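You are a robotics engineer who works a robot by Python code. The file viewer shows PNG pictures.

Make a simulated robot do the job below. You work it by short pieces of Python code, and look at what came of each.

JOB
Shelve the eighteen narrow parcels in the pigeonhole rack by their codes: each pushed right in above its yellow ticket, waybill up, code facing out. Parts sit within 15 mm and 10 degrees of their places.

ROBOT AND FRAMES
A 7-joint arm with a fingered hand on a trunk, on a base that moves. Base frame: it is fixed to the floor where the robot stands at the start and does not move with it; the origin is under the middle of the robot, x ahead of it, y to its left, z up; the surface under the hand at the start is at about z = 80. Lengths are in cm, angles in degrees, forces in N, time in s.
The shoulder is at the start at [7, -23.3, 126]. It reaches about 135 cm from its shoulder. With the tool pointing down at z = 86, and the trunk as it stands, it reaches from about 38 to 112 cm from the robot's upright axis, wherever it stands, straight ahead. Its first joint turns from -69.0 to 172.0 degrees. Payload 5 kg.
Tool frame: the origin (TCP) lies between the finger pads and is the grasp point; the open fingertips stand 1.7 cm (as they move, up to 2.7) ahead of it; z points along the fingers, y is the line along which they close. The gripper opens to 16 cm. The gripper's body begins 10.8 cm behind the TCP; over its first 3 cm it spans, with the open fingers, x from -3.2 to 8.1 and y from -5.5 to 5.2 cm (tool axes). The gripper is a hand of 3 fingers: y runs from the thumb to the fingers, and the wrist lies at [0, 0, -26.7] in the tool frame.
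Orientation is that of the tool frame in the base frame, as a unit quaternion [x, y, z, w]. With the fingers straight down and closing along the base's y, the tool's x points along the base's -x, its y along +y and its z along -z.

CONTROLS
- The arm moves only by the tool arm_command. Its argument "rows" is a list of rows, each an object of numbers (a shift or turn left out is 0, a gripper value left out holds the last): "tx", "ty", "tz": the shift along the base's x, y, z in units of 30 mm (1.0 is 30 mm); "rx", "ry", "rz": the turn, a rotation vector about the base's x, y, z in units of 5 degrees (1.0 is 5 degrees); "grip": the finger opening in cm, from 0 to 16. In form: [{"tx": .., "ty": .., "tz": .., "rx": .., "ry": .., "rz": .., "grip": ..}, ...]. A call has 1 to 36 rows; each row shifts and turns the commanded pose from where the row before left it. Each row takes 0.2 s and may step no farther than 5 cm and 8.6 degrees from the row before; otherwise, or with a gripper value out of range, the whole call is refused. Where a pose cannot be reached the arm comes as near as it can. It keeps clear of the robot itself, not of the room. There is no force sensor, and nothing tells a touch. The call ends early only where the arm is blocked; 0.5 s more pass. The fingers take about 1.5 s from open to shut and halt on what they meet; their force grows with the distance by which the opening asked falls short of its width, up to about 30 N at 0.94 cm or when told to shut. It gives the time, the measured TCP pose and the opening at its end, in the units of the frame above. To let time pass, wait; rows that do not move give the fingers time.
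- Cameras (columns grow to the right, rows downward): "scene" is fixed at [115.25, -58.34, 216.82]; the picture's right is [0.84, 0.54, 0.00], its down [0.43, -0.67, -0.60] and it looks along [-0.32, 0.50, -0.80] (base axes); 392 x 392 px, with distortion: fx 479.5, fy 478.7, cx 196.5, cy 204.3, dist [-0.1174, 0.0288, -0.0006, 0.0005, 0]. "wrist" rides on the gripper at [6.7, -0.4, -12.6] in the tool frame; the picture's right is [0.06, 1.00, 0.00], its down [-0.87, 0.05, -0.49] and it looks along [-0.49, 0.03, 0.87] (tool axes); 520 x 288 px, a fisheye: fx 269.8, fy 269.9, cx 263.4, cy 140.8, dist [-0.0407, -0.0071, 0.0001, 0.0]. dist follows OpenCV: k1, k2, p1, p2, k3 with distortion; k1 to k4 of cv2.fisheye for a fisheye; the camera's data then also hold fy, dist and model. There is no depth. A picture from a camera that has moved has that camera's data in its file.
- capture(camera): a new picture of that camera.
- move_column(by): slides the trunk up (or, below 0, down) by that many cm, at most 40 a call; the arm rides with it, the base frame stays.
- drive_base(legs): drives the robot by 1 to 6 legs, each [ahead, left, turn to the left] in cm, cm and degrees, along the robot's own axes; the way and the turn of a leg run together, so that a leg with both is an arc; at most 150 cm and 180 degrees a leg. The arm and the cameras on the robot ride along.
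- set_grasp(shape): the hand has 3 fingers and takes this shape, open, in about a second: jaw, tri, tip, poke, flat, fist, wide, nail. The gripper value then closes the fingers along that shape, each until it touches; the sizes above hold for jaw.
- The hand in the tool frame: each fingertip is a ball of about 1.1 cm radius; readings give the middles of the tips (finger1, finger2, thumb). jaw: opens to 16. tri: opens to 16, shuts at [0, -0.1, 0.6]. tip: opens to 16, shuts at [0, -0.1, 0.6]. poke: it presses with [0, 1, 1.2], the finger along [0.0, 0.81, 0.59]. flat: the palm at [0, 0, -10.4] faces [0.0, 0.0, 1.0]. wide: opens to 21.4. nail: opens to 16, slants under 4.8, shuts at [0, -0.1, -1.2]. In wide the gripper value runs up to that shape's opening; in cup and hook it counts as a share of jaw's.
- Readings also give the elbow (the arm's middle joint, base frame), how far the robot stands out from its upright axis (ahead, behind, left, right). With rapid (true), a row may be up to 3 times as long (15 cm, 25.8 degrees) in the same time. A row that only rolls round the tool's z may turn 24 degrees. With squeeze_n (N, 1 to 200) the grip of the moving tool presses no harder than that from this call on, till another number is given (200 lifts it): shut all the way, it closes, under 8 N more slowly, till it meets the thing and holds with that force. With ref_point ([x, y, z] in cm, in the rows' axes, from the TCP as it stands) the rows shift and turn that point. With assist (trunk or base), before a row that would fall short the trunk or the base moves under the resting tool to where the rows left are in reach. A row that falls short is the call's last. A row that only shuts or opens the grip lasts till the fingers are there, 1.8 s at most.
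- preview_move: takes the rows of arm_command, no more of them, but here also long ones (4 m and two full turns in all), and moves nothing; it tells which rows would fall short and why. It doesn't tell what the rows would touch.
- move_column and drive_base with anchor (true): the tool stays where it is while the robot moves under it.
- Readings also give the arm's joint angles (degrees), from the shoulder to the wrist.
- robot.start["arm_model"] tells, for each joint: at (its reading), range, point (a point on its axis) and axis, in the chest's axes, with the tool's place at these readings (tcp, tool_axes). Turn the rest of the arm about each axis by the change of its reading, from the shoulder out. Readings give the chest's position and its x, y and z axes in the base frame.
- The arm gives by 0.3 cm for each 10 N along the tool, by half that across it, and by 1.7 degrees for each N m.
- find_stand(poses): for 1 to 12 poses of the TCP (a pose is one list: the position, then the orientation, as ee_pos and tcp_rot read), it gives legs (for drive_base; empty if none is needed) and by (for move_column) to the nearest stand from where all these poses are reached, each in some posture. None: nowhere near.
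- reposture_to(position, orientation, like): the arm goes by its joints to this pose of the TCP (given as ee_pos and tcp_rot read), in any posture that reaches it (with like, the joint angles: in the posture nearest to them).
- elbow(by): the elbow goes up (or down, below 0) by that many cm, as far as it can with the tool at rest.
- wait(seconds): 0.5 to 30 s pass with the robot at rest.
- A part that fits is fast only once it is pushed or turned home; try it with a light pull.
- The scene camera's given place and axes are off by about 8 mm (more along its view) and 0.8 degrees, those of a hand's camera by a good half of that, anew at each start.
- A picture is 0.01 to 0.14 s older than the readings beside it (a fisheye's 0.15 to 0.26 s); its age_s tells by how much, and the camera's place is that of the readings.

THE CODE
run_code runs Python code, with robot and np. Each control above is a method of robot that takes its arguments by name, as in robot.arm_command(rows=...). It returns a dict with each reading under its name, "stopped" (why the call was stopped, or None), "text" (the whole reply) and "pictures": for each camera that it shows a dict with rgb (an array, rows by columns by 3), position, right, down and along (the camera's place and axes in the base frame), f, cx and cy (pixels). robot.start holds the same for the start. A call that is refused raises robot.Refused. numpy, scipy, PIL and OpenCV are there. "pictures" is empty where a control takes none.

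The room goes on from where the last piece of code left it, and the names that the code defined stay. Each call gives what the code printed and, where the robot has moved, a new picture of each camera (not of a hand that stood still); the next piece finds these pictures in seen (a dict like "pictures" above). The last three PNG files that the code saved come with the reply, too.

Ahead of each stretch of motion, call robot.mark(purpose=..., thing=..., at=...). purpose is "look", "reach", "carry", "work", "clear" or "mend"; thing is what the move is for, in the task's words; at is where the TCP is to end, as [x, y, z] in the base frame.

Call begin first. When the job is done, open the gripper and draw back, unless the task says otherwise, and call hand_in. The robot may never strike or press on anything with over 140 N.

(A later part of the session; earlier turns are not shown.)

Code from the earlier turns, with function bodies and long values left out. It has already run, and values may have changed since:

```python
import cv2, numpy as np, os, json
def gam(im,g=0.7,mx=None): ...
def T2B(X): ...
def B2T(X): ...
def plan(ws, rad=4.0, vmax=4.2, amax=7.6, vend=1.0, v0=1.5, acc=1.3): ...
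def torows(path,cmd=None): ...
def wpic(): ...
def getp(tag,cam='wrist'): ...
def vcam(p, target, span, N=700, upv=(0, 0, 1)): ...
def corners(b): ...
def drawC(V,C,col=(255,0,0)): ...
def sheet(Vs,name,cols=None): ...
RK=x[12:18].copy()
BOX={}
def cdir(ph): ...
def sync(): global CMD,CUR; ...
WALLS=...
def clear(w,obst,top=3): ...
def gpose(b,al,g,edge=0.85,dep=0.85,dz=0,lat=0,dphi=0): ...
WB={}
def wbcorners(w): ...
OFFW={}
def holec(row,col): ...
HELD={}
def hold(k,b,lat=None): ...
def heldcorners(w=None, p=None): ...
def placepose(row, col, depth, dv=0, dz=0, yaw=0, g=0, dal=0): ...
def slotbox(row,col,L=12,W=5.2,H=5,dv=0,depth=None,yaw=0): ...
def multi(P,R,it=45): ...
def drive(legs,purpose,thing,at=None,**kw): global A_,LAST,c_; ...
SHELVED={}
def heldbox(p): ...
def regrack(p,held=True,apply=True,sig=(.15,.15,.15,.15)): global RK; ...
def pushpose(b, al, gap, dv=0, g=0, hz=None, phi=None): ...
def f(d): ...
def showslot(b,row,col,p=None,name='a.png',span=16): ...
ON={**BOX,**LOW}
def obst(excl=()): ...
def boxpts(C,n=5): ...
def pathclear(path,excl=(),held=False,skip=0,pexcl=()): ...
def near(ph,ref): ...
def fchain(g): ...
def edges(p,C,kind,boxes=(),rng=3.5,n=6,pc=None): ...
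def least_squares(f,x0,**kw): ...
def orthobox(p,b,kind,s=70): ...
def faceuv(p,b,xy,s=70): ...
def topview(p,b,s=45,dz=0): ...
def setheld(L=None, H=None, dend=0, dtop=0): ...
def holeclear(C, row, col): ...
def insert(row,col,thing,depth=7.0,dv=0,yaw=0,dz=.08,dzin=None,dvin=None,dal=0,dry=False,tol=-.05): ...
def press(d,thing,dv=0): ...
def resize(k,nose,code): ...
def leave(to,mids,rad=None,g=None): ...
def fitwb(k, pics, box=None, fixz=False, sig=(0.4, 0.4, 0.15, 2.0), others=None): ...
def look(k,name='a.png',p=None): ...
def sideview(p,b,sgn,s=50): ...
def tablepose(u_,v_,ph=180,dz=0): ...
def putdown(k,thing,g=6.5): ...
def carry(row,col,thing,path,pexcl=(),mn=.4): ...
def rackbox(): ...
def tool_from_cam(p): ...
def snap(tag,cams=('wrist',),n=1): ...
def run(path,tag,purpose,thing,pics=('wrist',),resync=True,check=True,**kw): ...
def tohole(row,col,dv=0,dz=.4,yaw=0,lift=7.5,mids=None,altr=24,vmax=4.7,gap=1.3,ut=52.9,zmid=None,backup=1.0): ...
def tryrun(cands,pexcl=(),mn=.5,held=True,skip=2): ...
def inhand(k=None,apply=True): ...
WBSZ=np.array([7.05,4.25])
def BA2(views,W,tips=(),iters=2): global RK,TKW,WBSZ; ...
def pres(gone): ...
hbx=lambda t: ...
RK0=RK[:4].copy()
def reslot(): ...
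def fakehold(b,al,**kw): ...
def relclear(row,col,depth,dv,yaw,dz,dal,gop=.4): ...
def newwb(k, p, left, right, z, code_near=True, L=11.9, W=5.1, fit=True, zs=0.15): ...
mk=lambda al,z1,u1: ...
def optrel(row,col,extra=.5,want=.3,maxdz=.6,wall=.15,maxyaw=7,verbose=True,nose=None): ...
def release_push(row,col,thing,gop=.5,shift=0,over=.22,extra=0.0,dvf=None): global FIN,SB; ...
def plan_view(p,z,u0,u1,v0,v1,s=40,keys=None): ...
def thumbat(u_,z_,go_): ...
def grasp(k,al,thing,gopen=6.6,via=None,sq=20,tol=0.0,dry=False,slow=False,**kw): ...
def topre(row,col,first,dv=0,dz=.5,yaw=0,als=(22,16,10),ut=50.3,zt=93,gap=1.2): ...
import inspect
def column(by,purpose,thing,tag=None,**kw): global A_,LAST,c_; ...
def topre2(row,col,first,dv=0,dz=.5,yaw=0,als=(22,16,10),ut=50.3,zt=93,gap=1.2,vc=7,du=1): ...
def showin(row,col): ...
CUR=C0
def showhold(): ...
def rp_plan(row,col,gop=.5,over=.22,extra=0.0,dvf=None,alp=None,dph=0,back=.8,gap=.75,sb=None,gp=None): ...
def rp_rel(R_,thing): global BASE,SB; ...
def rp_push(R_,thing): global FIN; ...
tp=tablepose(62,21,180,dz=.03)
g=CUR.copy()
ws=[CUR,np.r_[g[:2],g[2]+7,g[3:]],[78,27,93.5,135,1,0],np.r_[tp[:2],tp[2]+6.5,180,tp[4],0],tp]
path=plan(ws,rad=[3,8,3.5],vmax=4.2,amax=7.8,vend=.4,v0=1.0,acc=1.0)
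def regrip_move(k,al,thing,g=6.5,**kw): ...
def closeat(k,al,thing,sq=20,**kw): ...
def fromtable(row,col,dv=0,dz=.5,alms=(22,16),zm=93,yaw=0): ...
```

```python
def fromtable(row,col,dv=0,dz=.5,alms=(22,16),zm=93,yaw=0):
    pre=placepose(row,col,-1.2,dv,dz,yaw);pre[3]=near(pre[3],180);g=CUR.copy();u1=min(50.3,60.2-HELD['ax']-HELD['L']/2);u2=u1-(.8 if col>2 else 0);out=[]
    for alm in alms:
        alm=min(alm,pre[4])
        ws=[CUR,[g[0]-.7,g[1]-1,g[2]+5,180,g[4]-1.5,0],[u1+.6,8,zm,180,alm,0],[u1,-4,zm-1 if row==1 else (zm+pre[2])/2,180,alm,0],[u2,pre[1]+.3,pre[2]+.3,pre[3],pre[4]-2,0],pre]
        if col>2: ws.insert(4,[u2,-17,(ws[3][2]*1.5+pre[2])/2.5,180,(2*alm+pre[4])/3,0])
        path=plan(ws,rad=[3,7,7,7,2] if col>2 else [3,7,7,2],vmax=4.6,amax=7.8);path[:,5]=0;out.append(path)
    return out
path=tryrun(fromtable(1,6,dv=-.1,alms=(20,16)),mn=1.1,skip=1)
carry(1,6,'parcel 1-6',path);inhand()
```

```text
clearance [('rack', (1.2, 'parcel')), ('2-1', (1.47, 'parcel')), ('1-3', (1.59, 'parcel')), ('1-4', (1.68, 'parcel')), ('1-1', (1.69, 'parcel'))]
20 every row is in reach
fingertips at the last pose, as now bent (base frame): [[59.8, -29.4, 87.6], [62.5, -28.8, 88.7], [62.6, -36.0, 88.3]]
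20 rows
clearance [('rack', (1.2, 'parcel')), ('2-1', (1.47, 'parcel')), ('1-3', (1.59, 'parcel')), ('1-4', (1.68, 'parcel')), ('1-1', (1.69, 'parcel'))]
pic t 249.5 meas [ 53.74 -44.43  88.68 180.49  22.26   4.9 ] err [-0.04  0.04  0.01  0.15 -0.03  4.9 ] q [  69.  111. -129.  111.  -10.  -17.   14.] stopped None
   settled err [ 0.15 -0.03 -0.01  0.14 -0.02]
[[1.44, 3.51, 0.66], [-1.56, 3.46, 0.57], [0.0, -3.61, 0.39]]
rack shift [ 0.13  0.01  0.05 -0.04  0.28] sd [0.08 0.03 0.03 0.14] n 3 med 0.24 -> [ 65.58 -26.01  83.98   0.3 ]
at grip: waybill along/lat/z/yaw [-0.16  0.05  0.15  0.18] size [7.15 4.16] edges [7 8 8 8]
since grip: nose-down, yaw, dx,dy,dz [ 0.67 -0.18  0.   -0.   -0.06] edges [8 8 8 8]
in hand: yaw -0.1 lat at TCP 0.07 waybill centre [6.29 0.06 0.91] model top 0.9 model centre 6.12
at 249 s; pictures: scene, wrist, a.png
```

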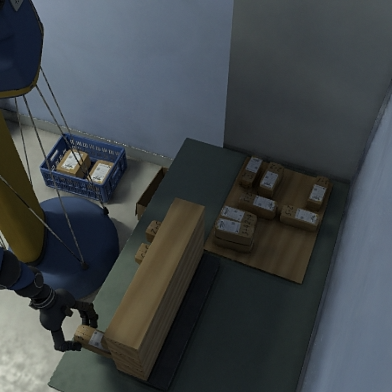

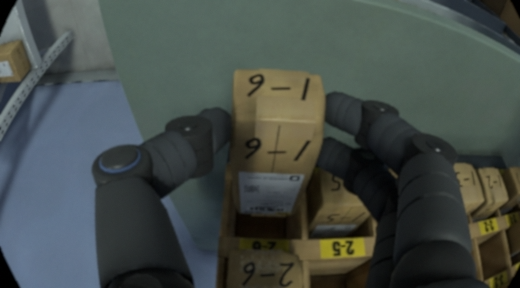

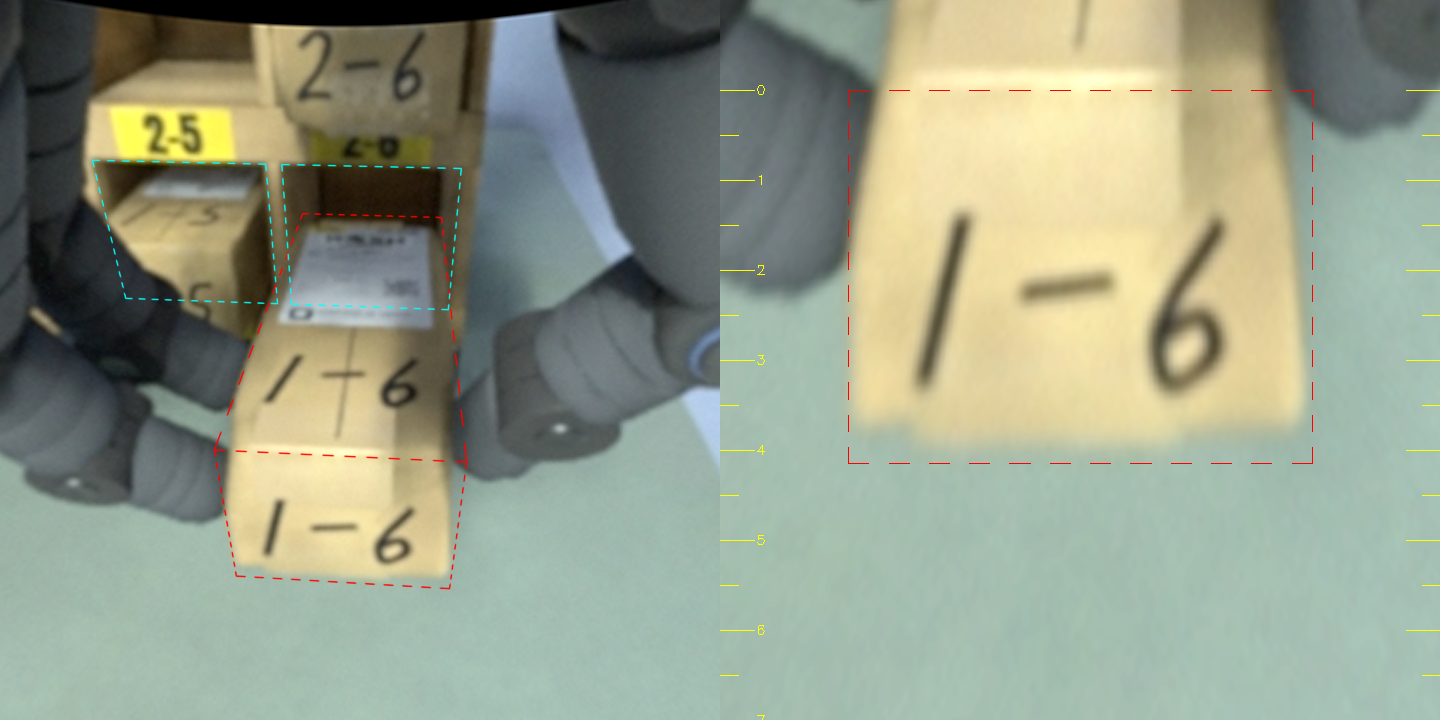

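```python
rackbox();reslot()
def shown(row,col,keys,p=None,span=26):
    p=p or wpic();V=vcam(p,T2B(holec(row,col)+[-3,0,2]),span,900)
    for k in keys: drawC(V,corners(SHELVED[k]))
    drawC(V,heldcorners(p=p));sheet([V['rgb']],'b.png')
shown(1,6,('1-5','2-6'))
o=optrel(1,6,extra=.55,wall=.25,want=.35);p=insert(1,6,'parcel 1-6',dry=True,**o)
```

```text
1-6 depth 6.97 dv,yaw,dz,dal [-0.55  6.06  0.6  -2.24] nose 0.34 clear {'2-6': 0.73, '1-5': 0.31} gaps [0.58 0.23 0.33 1.28]
hole gaps L,R,floor,ceil [0.58 0.22 0.33 1.27]
clearance [('1-5', (0.46, 'front')), ('2-6', (0.63, 'front')), ('rack', (1.3, 'front')), ('table', (5.21, 'parcel')), ('1-4', (8.56, 'parcel'))]
open [(0.28, '1-5', 'front'), (0.75, '2-6', 'front'), (1.32, 'rack', 'front'), (1.45, '1-5', 'rear')]
at 249 s; pictures: b.png
```

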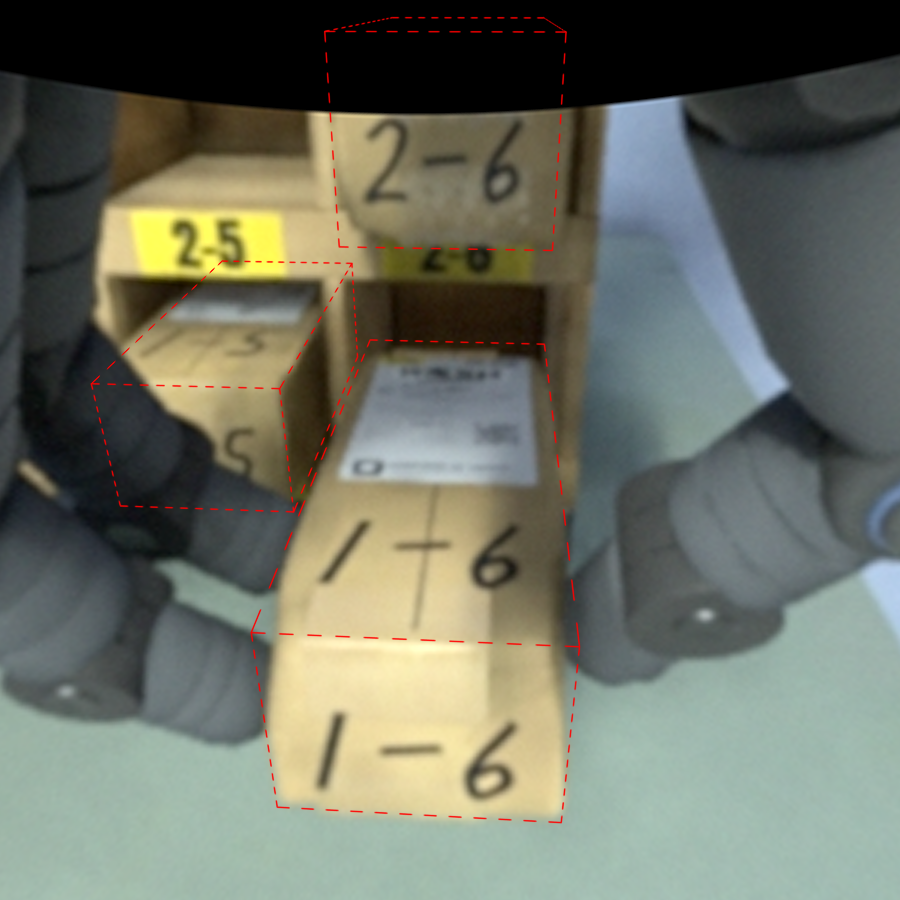

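```python
insert(1,6,'parcel 1-6',**o);showin(1,6)
R_=rp_plan(1,6,dvf=.15)
```

```text
hole gaps L,R,floor,ceil [0.58 0.22 0.33 1.27]
clearance [('1-5', (0.46, 'front')), ('2-6', (0.63, 'front')), ('rack', (1.3, 'front')), ('table', (5.21, 'parcel')), ('1-4', (8.56, 'parcel'))]
open [(0.28, '1-5', 'front'), (0.75, '2-6', 'front'), (1.32, 'rack', 'front'), (1.45, '1-5', 'rear')]
inc t 251.2 meas [ 61.88 -45.25  88.96 186.19  20.51   4.9 ] err [-0.19  0.05  0.09 -0.27 -0.22  4.9 ] q [  70.  106. -123.  103.  -17.  -10.   12.] stopped None
   settled err [-0.13  0.05  0.27 -0.33 -0.13]
depth 6.89 yaw 5.7 final dv 0.15 back (0.1, 'own', 'front') push (2.4, '2-6', 'front') 7 6
at 251 s; pictures: scene, wrist, a.png
```

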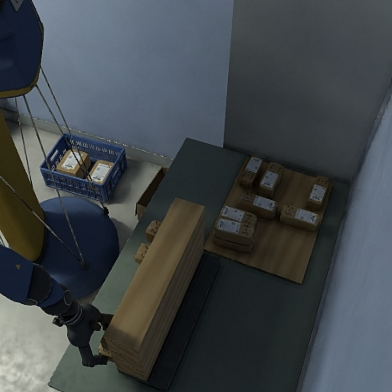

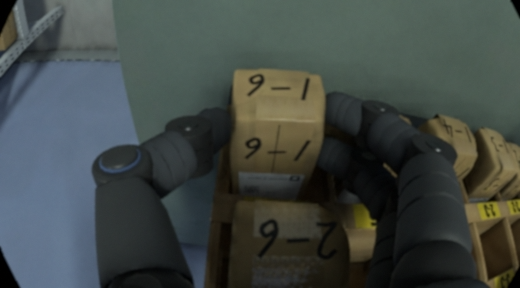

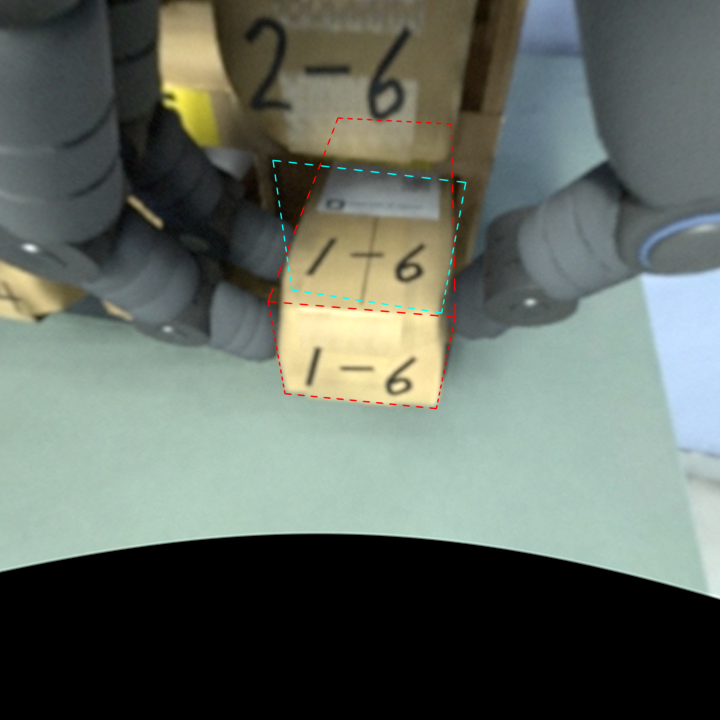

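```python
def rp_lower(R_,d):
    a=CUR.copy();a[2]-=d;a[5]=0;R_['p1'][:2,2]-=d;R_['p1']=np.vstack([a,R_['p1']])
rp_lower(R_,.25);rp_rel(R_,'parcel 1-6');rp_push(R_,'parcel 1-6')
```

```text
relc t 254.1 meas [ 56.05 -49.19  87.1  180.23  20.63   5.69] err [-0.29  0.16  0.02 -0.07 -0.09  0.04] q [  68.  109. -128.  103.  -11.  -11.   15.] stopped None
   settled err [-0.13  0.14  0.13 -0.07 -0.13]
puc t 255.7 meas [ 58.43 -47.98  87.06 180.66  20.5    5.69] err [-0.31 -0.   -0.02  0.36 -0.23  0.04] q [  70.  108. -127.  103.  -13.  -11.   16.] stopped None
   settled err [-0.37 -0.04  0.08  0.35 -0.28]
give [-0.24 -0.18 -0.05  0.42 -0.15] [[1.46, 3.8, 0.54], [-1.48, 3.82, 0.54], [0.04, -4.02, 0.54]]
at 256 s; pictures: scene, wrist, a.png
```

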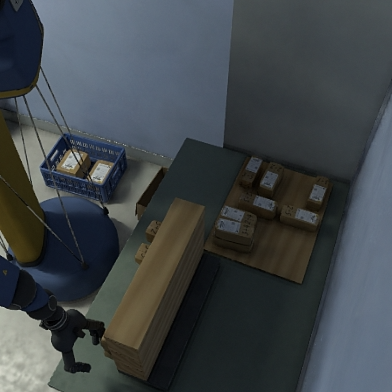

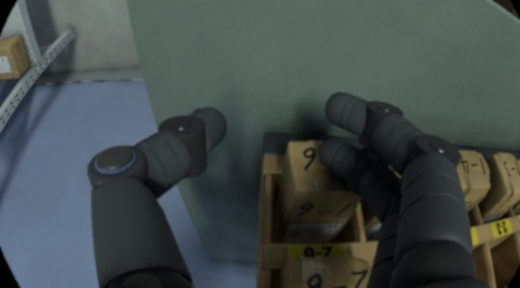

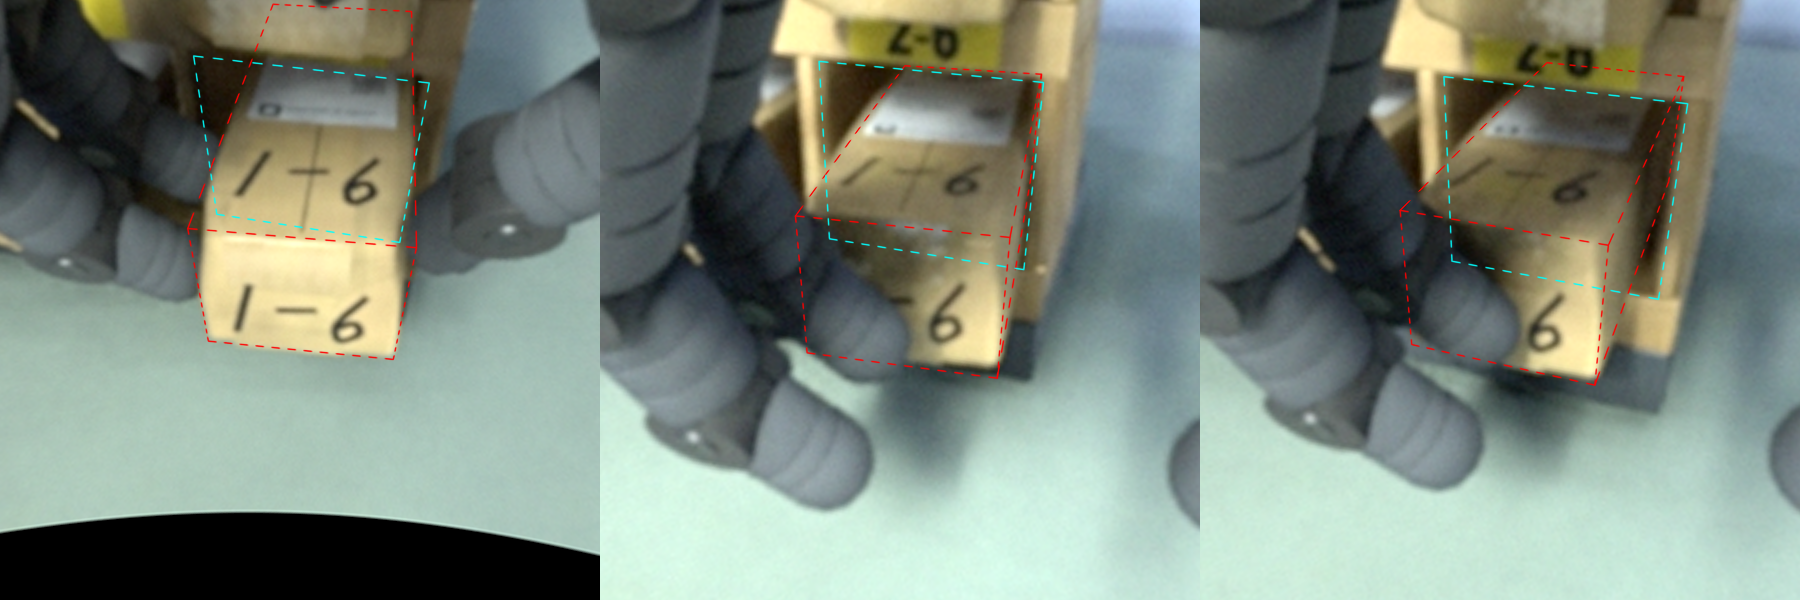

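```python
RK[:4]=RK0;rackbox();reslot();sync()
H0=dict(HELD)
for al in (18,22,28):
    fakehold(ON['f'],al);print(al,clear(gpose(ON['f'],al,6.5),obst(('f',))));optrel(2,5,extra=.55,nose=-.5,wall=.2,want=.35)
HELD.clear();HELD.update(H0)
al=22
to=gpose(ON['f'],al,6.5,dz=5.5);g=gpose(ON['f'],al,6.5)
mids=[[51.5,-34,90,180,21,6.5],[51.5,7,95,180,20,6.5],[78,19,97,180,21,6.5]]
path=leave(to,[np.array(m,float) for m in mids]);print(len(path),pathclear(path[1:]))
rows,_=torows(np.vstack([path,(to+g)/2,g]));print(robot.preview_move(rows=rows)['text'][:300])
```

```text
18 [(2.04, 'board', 'rear'), (2.44, 'e', 'rear'), (2.5, 'board', 'thumb')]
2-5 depth 6.95 dv,yaw,dz,dal [ 0.55 -6.85  0.06  0.  ] nose -0.45 clear {'2-6': 0.35, 'rack': 0.58} gaps [0.23 0.54 0.06 1.06]
22 [(1.84, 'board', 'rear'), (2.41, 'board', 'thumb'), (2.43, 'e', 'rear')]
2-5 depth 6.95 dv,yaw,dz,dal [ 0.49 -6.56  0.05  0.  ] nose -0.47 clear {'2-6': 0.35, 'rack': 0.67} gaps [0.29 0.52 0.05 1.07]
28 [(1.56, 'board', 'rear'), (2.26, 'board', 'thumb'), (2.36, 'table', 'rear')]
2-5 depth 6.95 dv,yaw,dz,dal [ 0.4  -5.83  0.05  0.08] nose -0.46 clear {'2-6': 0.35, 'rack': 0.86} gaps [0.42 0.51 0.05 1.06]
clearance [('1-6', (1.75, 'front')), ('f', (2.88, 'rear')), ('e', (3.66, 'rear')), ('1-5', (4.12, 'front')), ('2-6', (4.14, 'front'))]
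26 1.75
every row is in reach
fingertips at the last pose, as now bent (base frame): [[87.6, 44.0, 83.8], [90.3, 44.6, 84.9], [90.5, 36.6, 84.5]]
at 256 s; pictures: scene, wrist
```

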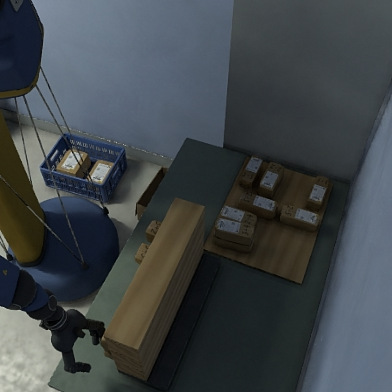

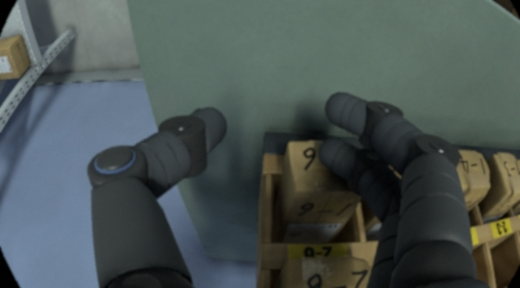

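```python
run(path,'pref','reach','parcel 2-5')
fitwb('f',[wpic()],sig=(.4,.4,.15,2));print(ON['f']);look('f')
```

```text
pref t 261.9 meas [ 95.92  21.21  90.23 179.54  22.01   6.4 ] err [ 0.16 -0.03 -0.21 -0.65  0.01 -0.1 ] q [  78.   43. -108.   75.  -52.  -21.   60.] stopped None
   settled err [ 0.3   0.05 -0.12 -0.55 -0.08]
waybill f shift [ 0.16 -0.31 -0.26 -0.42] sd [0.08 0.01 0.07 0.45] n 35 med 0.21
[100.31  20.97 179.77  12.8    5.1   80.9   85.54]
at 262 s; pictures: scene, wrist, a.png
```

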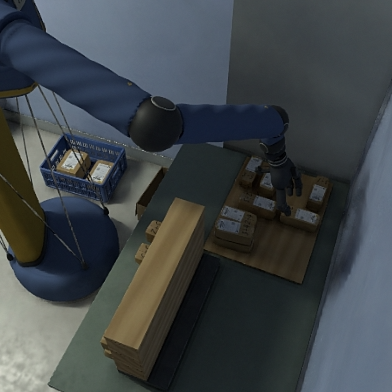

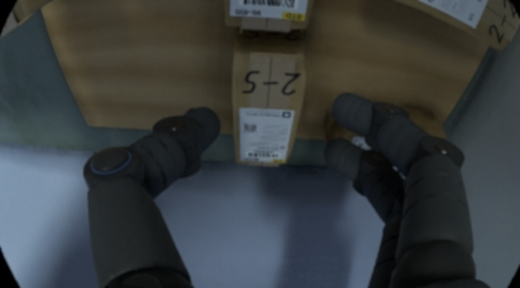

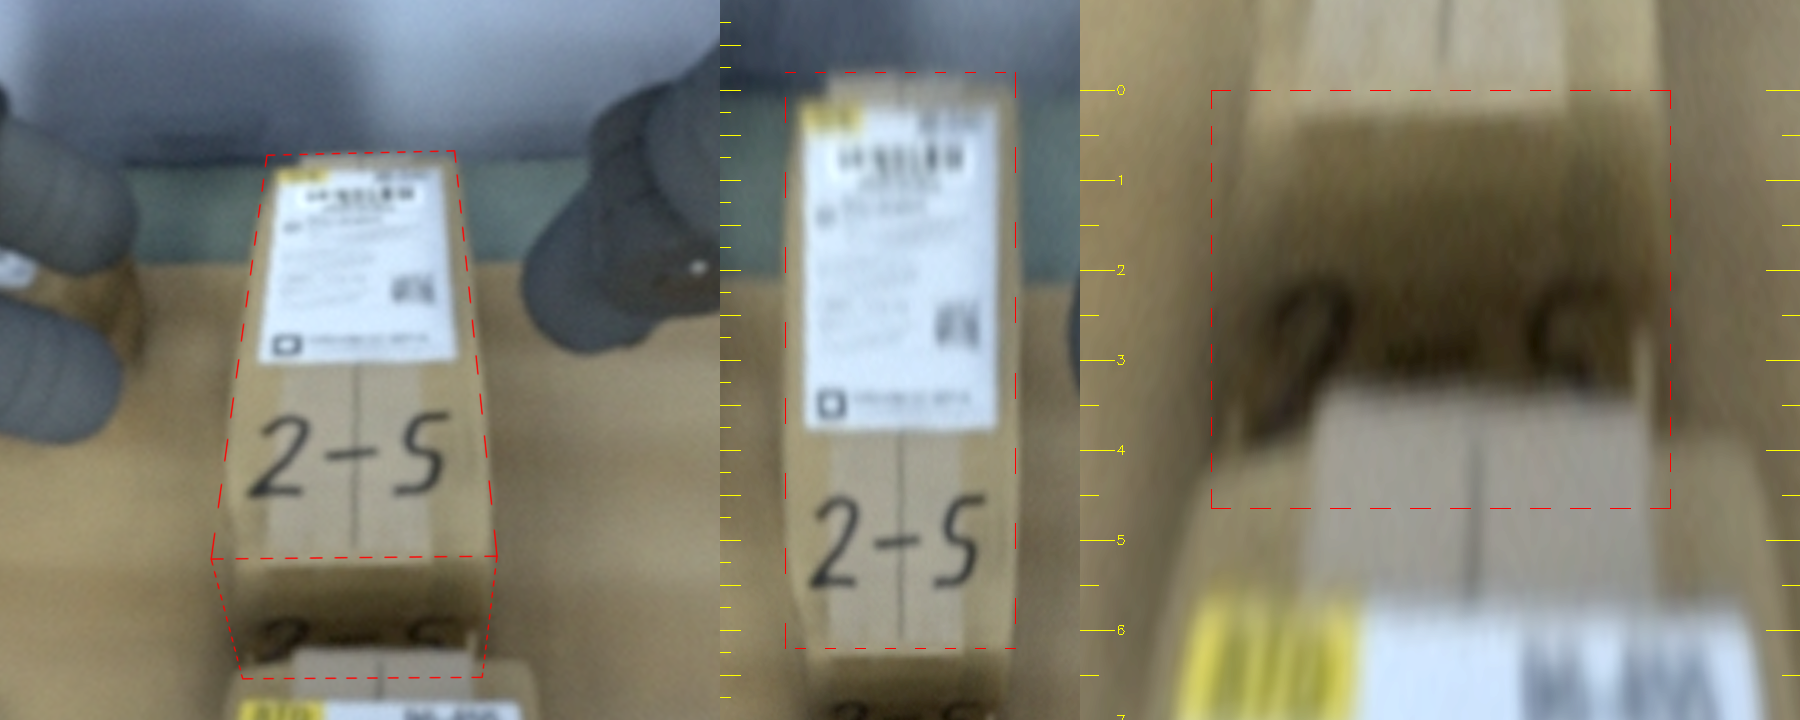

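```python
resize('f',0,.1);ON['f'][5]=ON['f'][6]-4.85;ON['f'][4]=5.2
grasp('f',22,'parcel 2-5',gopen=6.5,edge=1.05,dep=.9);showhold()
g=CUR.copy()
def topre3(row,col,first,dv=0,dz=.5,yaw=0,als=(20,16,12),zt=95,vc=8,du=.5):
    pre=placepose(row,col,-1.2,dv,dz,yaw);pre[3]=near(pre[3],180);out=[]
    for al in als:
        al=min(al,pre[4]);u1=min(50.3,60.2-HELD['ax']-HELD['L']/2);u2=u1-(.8 if col>2 else 0)
        ws=[CUR]+[np.r_[f[:4],f[4] if i==0 else min(f[4],al+4),0] for i,f in enumerate(first)]+[[u1+du,vc,zt,181,al,0]]
        if col>=3: ws.append([u2,max(pre[1]+8,-14),(zt+pre[2])/2,180,(2*al+pre[4])/3,0])
        ws+=[[u2,pre[1]+.3,pre[2]+.1,pre[3],pre[4]-1,0],pre]
        out.append(plan(ws,rad=[3.5]+[7]*(len(ws)-4)+[2],vmax=4.7,amax=8.2))
    return out
path=tryrun(topre3(2,5,[[g[0]-.5,g[1],g[2]+8.5,180,22],[70,19,96,180,20]],dv=.15),mn=1.1)
```

```text
clearance [('f', (0.65, 'rear')), ('e', (3.65, 'rear'))]
hf t 264.3 meas [ 95.93  21.12  84.64 179.65  22.01   5.03] err [-0.1   0.14  0.01 -0.12  0.01  5.03] q [  75.   41. -110.   71.  -47.  -21.   59.] stopped None
   settled err [-0.2   0.02  0.09 -0.13 -0.05]
[[1.49, 3.5, 0.67], [-1.47, 3.46, 0.63], [-0.07, -3.62, 0.41]]
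{'k': 'f', 'al': np.float64(21.95137331809599), 'ax': np.float64(4.434739923430424), 'lat': 0.0, 'dz': np.float64(-4.032301392839514), 'L': np.float64(12.9), 'W': 5.08, 'H': np.float64(4.849999999999994), 'pitch': 0.0, 'dphi': 0.0} lat before 0.007862862540893679
clearance [('e', (1.03, 'parcel')), ('rack', (1.2, 'parcel')), ('2-1', (1.64, 'parcel')), ('2-6', (2.14, 'parcel')), ('1-1', (2.69, 'parcel'))]
clearance [('e', (1.03, 'parcel')), ('rack', (1.2, 'parcel')), ('2-1', (1.63, 'parcel')), ('2-6', (2.14, 'parcel')), ('1-1', (2.54, 'parcel'))]
clearance [('e', (1.03, 'parcel')), ('rack', (1.2, 'parcel')), ('2-1', (1.65, 'parcel')), ('2-6', (2.14, 'parcel')), ('1-3', (2.44, 'parcel'))]
Traceback (most recent call last):
  File "code138", line 13, in <module>
    path=tryrun(topre3(2,5,[[g[0]-.5,g[1],g[2]+8.5,180,22],[70,19,96,180,20]],dv=.15),mn=1.1)
  File "code70", line 10, in tryrun
    raise RuntimeError('no candidate')
RuntimeError: no candidate
at 264 s; pictures: scene, wrist, a.png
```

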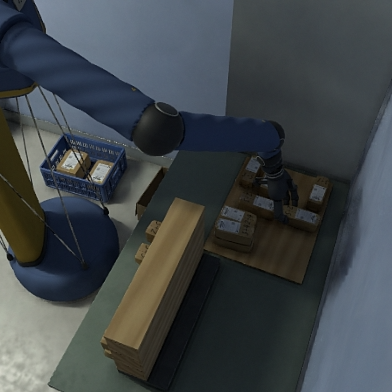

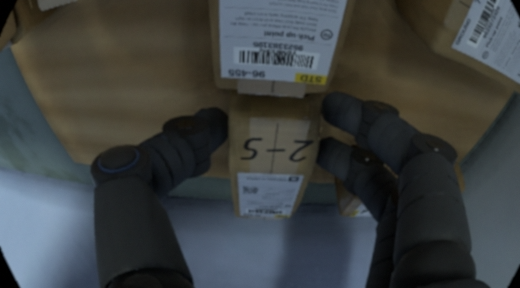

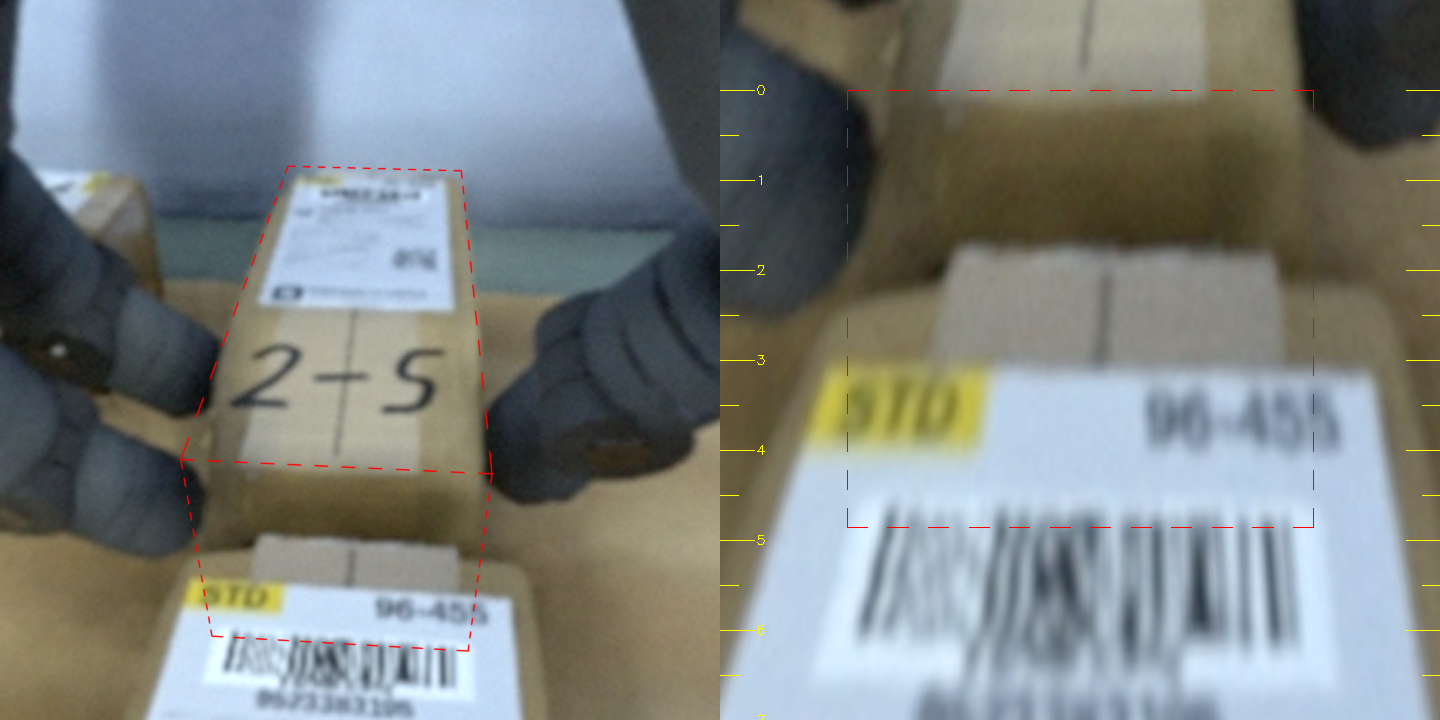

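```python
path=tryrun(topre3(2,5,[[g[0]+.3,g[1],g[2]+9.5,180,22],[70,19,96,180,20]],dv=.15),mn=1.1)
carry(2,5,'parcel 2-5',path);inhand()
```

```text
clearance [('rack', (1.2, 'parcel')), ('2-1', (1.56, 'parcel')), ('e', (1.73, 'parcel')), ('2-6', (2.14, 'parcel')), ('1-1', (2.6, 'parcel'))]
26 every row is in reach
fingertips at the last pose, as now bent (base frame): [[58.0, -22.0, 96.4], [60.7, -21.4, 97.5], [60.8, -28.7, 97.1]]
26 rows
clearance [('rack', (1.2, 'parcel')), ('2-1', (1.56, 'parcel')), ('e', (1.73, 'parcel')), ('2-6', (2.14, 'parcel')), ('1-1', (2.6, 'parcel'))]
pif t 270.6 meas [ 53.49 -36.88  97.47 180.09  22.12   5.  ] err [ 0.07  0.03 -0.01 -0.25  0.17  5.  ] q [  71.  117. -118.  124.  -25.  -24.   19.] stopped None
   settled err [ 0.16  0.05 -0.   -0.16  0.25]
[[1.49, 3.5, 0.67], [-1.47, 3.46, 0.63], [-0.07, -3.62, 0.41]]
rack shift [ 0.11  0.13  0.02 -0.08  0.33] sd [0.08 0.02 0.03 0.14] n 3 med 0.35 -> [ 65.56 -25.89  83.95   0.26]
at grip: waybill along/lat/z/yaw [ 0.07 -0.03 -0.04  0.06] size [6.68 4.23] edges [8 8 2 8]
since grip: nose-down, yaw, dx,dy,dz [-1.09 -0.21  0.02  0.03 -0.09] edges [8 8 7 8]
in hand: yaw -0.02 lat at TCP 0.04 waybill centre [6.4  0.04 0.81] model top 0.82 model centre 6.46
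at 271 s; pictures: scene, wrist, a.png
```

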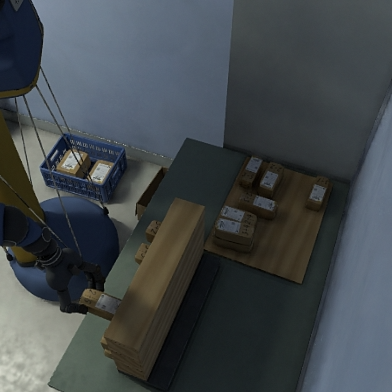

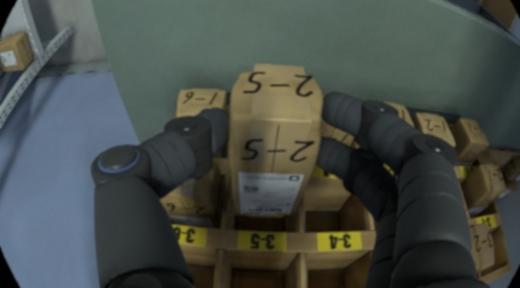

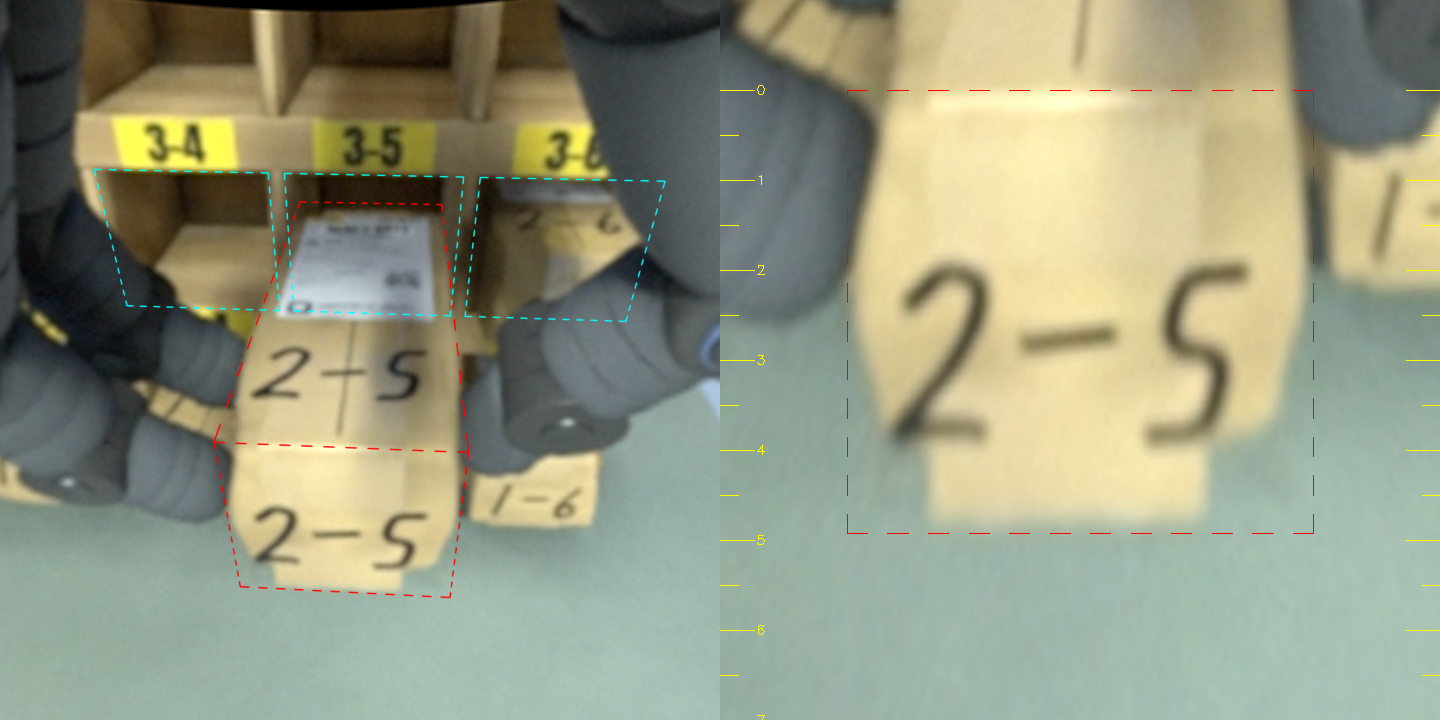

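```python
def cmp2(t1,t2,box=(225,305,160,228),s=11):
    ims=[]
    for t in (t1,t2):
        im=getp(t)['rgb'][box[2]:box[3],box[0]:box[1]][::-1,::-1];im=cv2.resize(gam(im),None,fx=s,fy=s,interpolation=cv2.INTER_CUBIC)
        for y in range(0,im.shape[0],55): cv2.line(im,(0,y),(im.shape[1],y),(255,0,0),1)
        ims.append(im)
    sheet(ims,'b.png')
cmp2('hf','pif')
print(HELD)
def wbfit_inhand(p,k,sig=(3,2,.3,.3,.2)):
    # fit waybill (known size) relative to the held box
    C=heldcorners(p=p);top=C[:4];ex=(top[[2,3]].mean(0)-top[[0,1]].mean(0));ex/=np.linalg.norm(ex);ey=top[0]-top[1];ey/=np.linalg.norm(ey);ez=np.cross(ex,ey);ez*=np.sign(ez[2])
    c=top.mean(0)+OFFW.get(k,2.1)*ex;loc=np.array([[-1,1],[-1,-1],[1,-1],[1,1]])*np.array(WBSZ)/2
    return C,ex,ey,ez,c,loc
C,ex,ey,ez,c,loc=wbfit_inhand(wpic(),'f');print(B2T(C)[:4],B2T(wbcorners(WB['f'])))
```

```text
{'k': 'f', 'al': np.float64(21.95137331809599), 'ax': np.float64(4.388857642554651), 'lat': np.float64(-0.042823646464872724), 'dz': np.float64(-4.160158851180464), 'L': np.float64(12.9), 'W': 5.180000000000001, 'H': np.float64(4.849999999999994), 'pitch': np.float64(-1.093958491286111), 'dphi': np.float64(-0.018766594714836698)}
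[[ 51.51 -39.41  98.13]
 [ 51.5  -34.23  98.11]
 [ 64.39 -34.19  98.41]
 [ 64.41 -39.37  98.43]] [[ 98.79  18.88  85.54]
 [ 98.8   23.07  85.54]
 [105.77  23.04  85.54]
 [105.76  18.85  85.54]]
at 271 s; pictures: b.png
```

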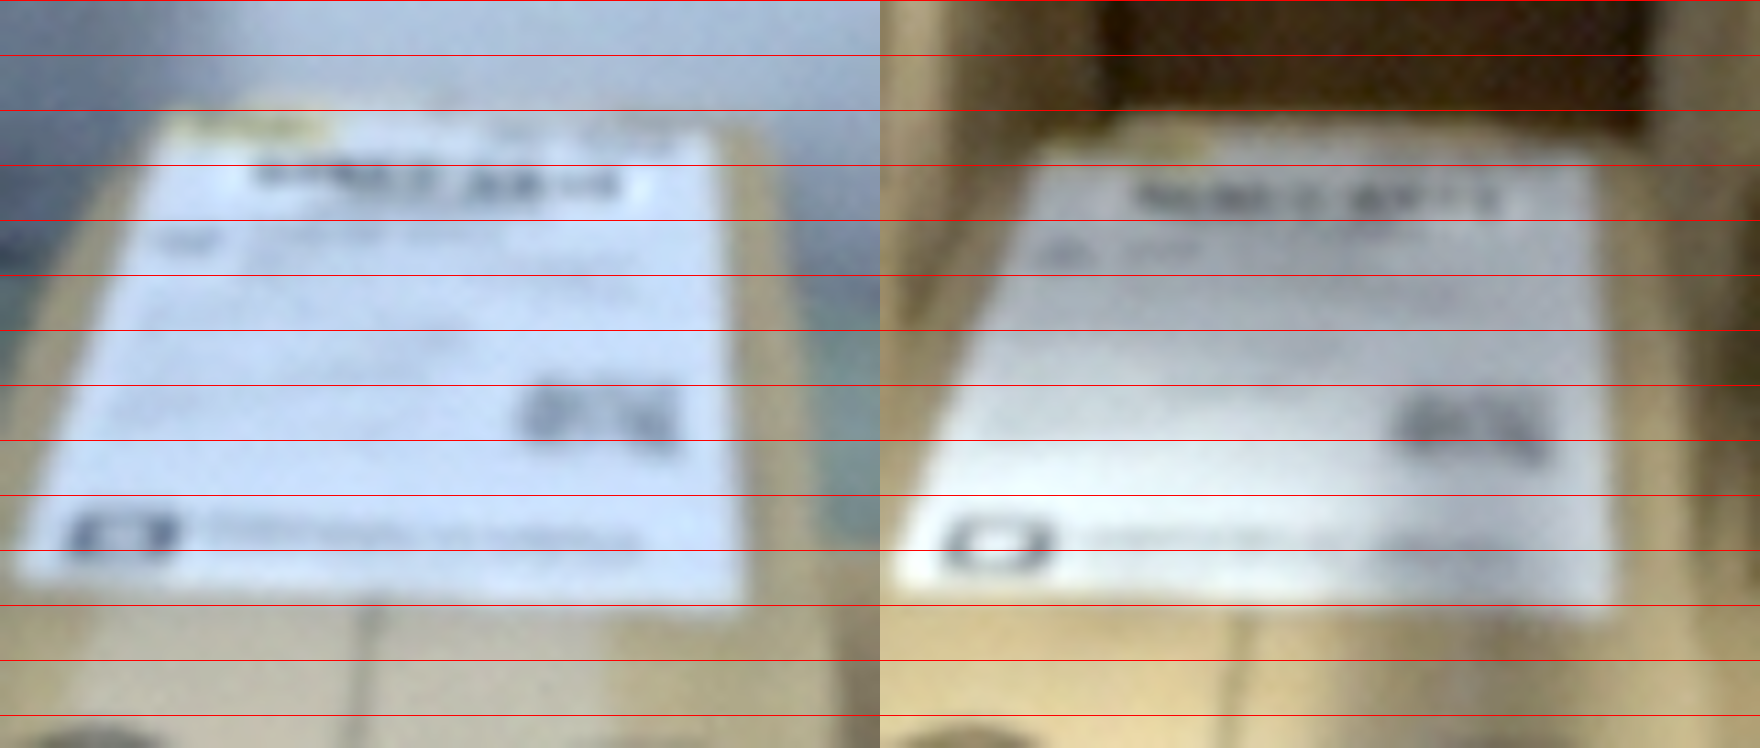

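```python
HELD.update(pitch=1.2,dz=-4.05,ax=4.37)
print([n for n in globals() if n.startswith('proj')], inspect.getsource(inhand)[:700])
rackbox();reslot();shown(2,5,('2-6','1-6'))
o=optrel(2,5,extra=.55,nose=-.45,wall=.22,want=.35);p=insert(2,5,'parcel 2-5',dry=True,**o)
```

```text
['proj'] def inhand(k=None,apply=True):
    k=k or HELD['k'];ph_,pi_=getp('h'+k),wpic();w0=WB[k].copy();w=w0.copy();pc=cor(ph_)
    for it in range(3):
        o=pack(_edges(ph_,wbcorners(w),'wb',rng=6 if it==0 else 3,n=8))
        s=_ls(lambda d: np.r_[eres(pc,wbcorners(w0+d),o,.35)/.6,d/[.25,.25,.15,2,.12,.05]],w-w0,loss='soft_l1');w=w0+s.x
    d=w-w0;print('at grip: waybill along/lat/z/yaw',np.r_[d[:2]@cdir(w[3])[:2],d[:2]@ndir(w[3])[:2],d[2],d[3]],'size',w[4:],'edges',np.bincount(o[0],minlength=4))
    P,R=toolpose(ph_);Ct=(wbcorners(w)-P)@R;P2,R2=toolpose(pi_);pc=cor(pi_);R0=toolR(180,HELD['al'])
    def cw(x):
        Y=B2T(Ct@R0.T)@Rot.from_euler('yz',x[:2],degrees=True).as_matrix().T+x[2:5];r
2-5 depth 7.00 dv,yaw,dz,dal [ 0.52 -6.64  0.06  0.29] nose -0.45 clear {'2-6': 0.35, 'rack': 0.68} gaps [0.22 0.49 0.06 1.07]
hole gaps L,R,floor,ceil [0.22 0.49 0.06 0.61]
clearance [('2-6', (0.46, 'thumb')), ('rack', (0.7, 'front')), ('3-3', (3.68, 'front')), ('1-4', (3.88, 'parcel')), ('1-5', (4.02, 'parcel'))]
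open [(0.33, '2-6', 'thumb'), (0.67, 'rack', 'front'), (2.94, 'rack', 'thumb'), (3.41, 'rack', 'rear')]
at 271 s; pictures: b.png
```

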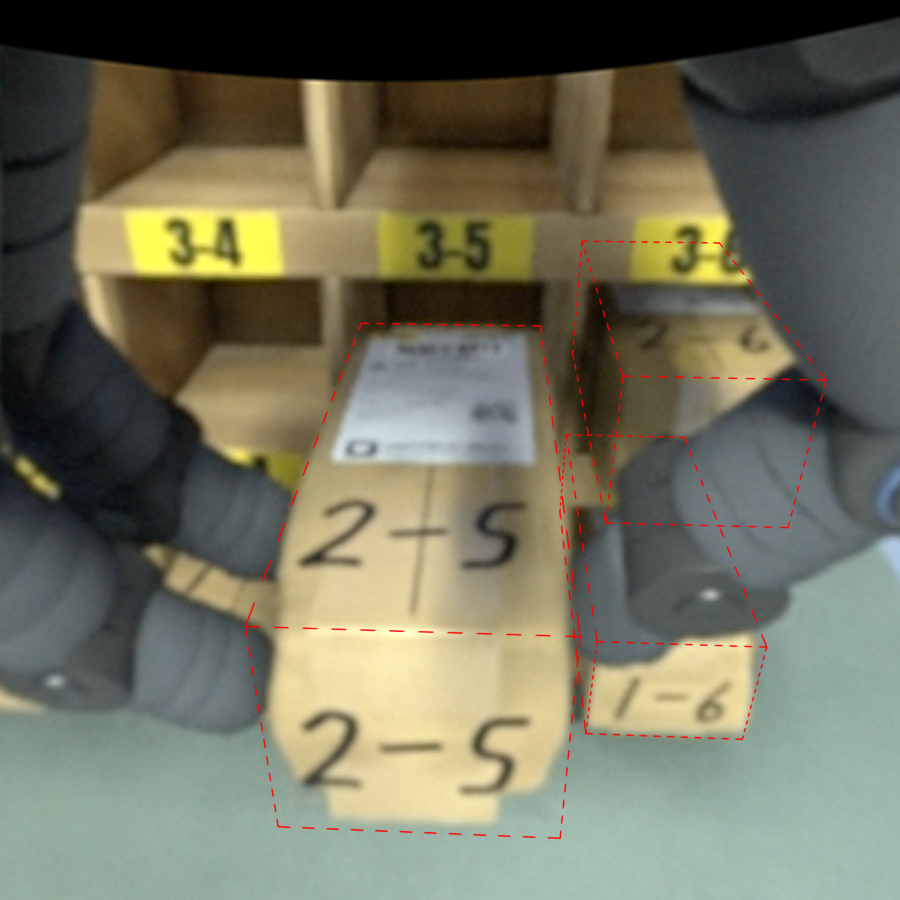

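```python
o['dz']=.12
insert(2,5,'parcel 2-5',**o);showin(2,5)
R_=rp_plan(2,5)
```

```text
hole gaps L,R,floor,ceil [0.22 0.49 0.12 0.61]
clearance [('2-6', (0.46, 'thumb')), ('rack', (0.7, 'front')), ('3-3', (3.68, 'front')), ('1-4', (3.94, 'parcel')), ('1-5', (4.08, 'parcel'))]
open [(0.34, '2-6', 'thumb'), (0.67, 'rack', 'front'), (2.94, 'rack', 'thumb'), (3.41, 'rack', 'rear')]
inf t 272.3 meas [ 61.61 -36.01  97.1  173.96  23.46   4.98] err [-0.18 -0.06 -0.02  0.32  0.02  4.98] q [  74.  110. -115.  118.  -30.  -26.   30.] stopped None
   settled err [ 0.01 -0.1  -0.08  0.37 -0.1 ]
depth 6.96 yaw -6.3 final dv -0.44 back (0.19, 'own', 'thumb') push (2.06, '2-6', 'thumb') 8 6
at 272 s; pictures: scene, wrist, a.png
```

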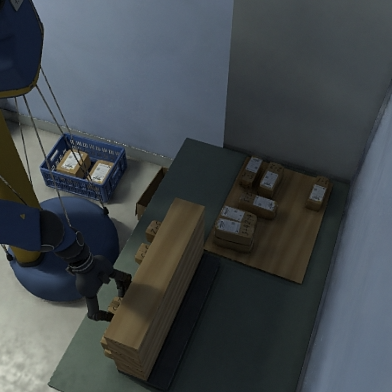

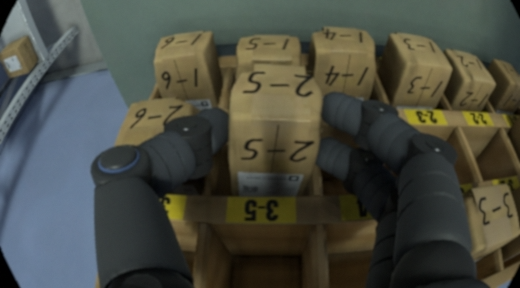

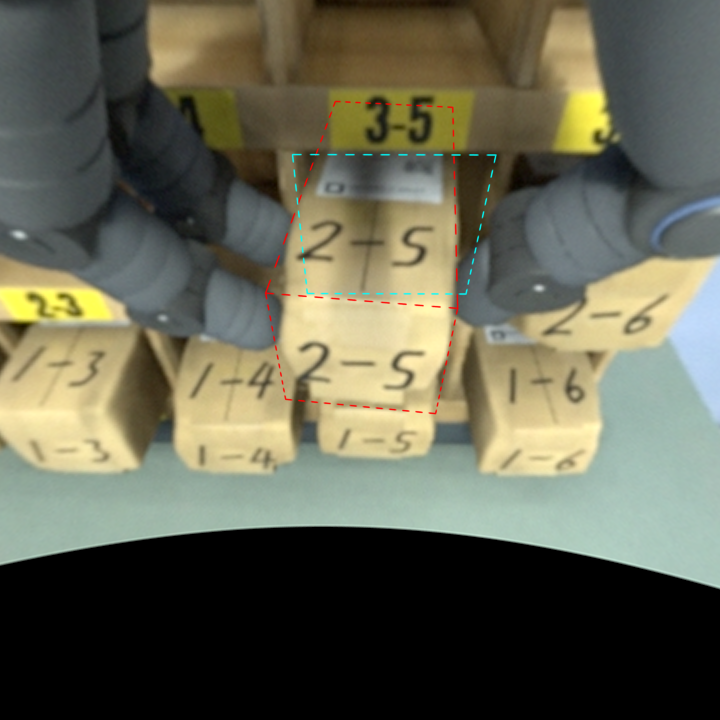

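```python
R_=rp_plan(2,5,extra=.1);rp_rel(R_,'parcel 2-5');rp_push(R_,'parcel 2-5')
```

```text
depth 6.96 yaw -6.3 final dv -0.44 back (0.19, 'own', 'thumb') push (2.06, '2-6', 'thumb') 8 6
relf t 275.1 meas [ 56.13 -39.8   95.24 180.4   23.33   5.63] err [-0.16 -0.06 -0.11  0.14 -0.11 -0.05] q [  69.  115. -118.  118.  -20.  -21.   17.] stopped None
   settled err [-0.03  0.   -0.06  0.3  -0.08]
puf t 276.8 meas [ 58.35 -41.11  95.18 180.61  23.09   5.63] err [-0.29 -0.06 -0.17  0.35 -0.35 -0.05] q [  71.  114. -118.  115.  -22.  -19.   17.] stopped None
   settled err [-0.3  -0.17 -0.13  0.41 -0.33]
give [-0.27 -0.17 -0.07  0.1  -0.25] [[1.44, 3.86, 0.65], [-1.49, 3.86, 0.59], [-0.06, -3.98, 0.49]]
at 277 s; pictures: scene, wrist, a.png
```

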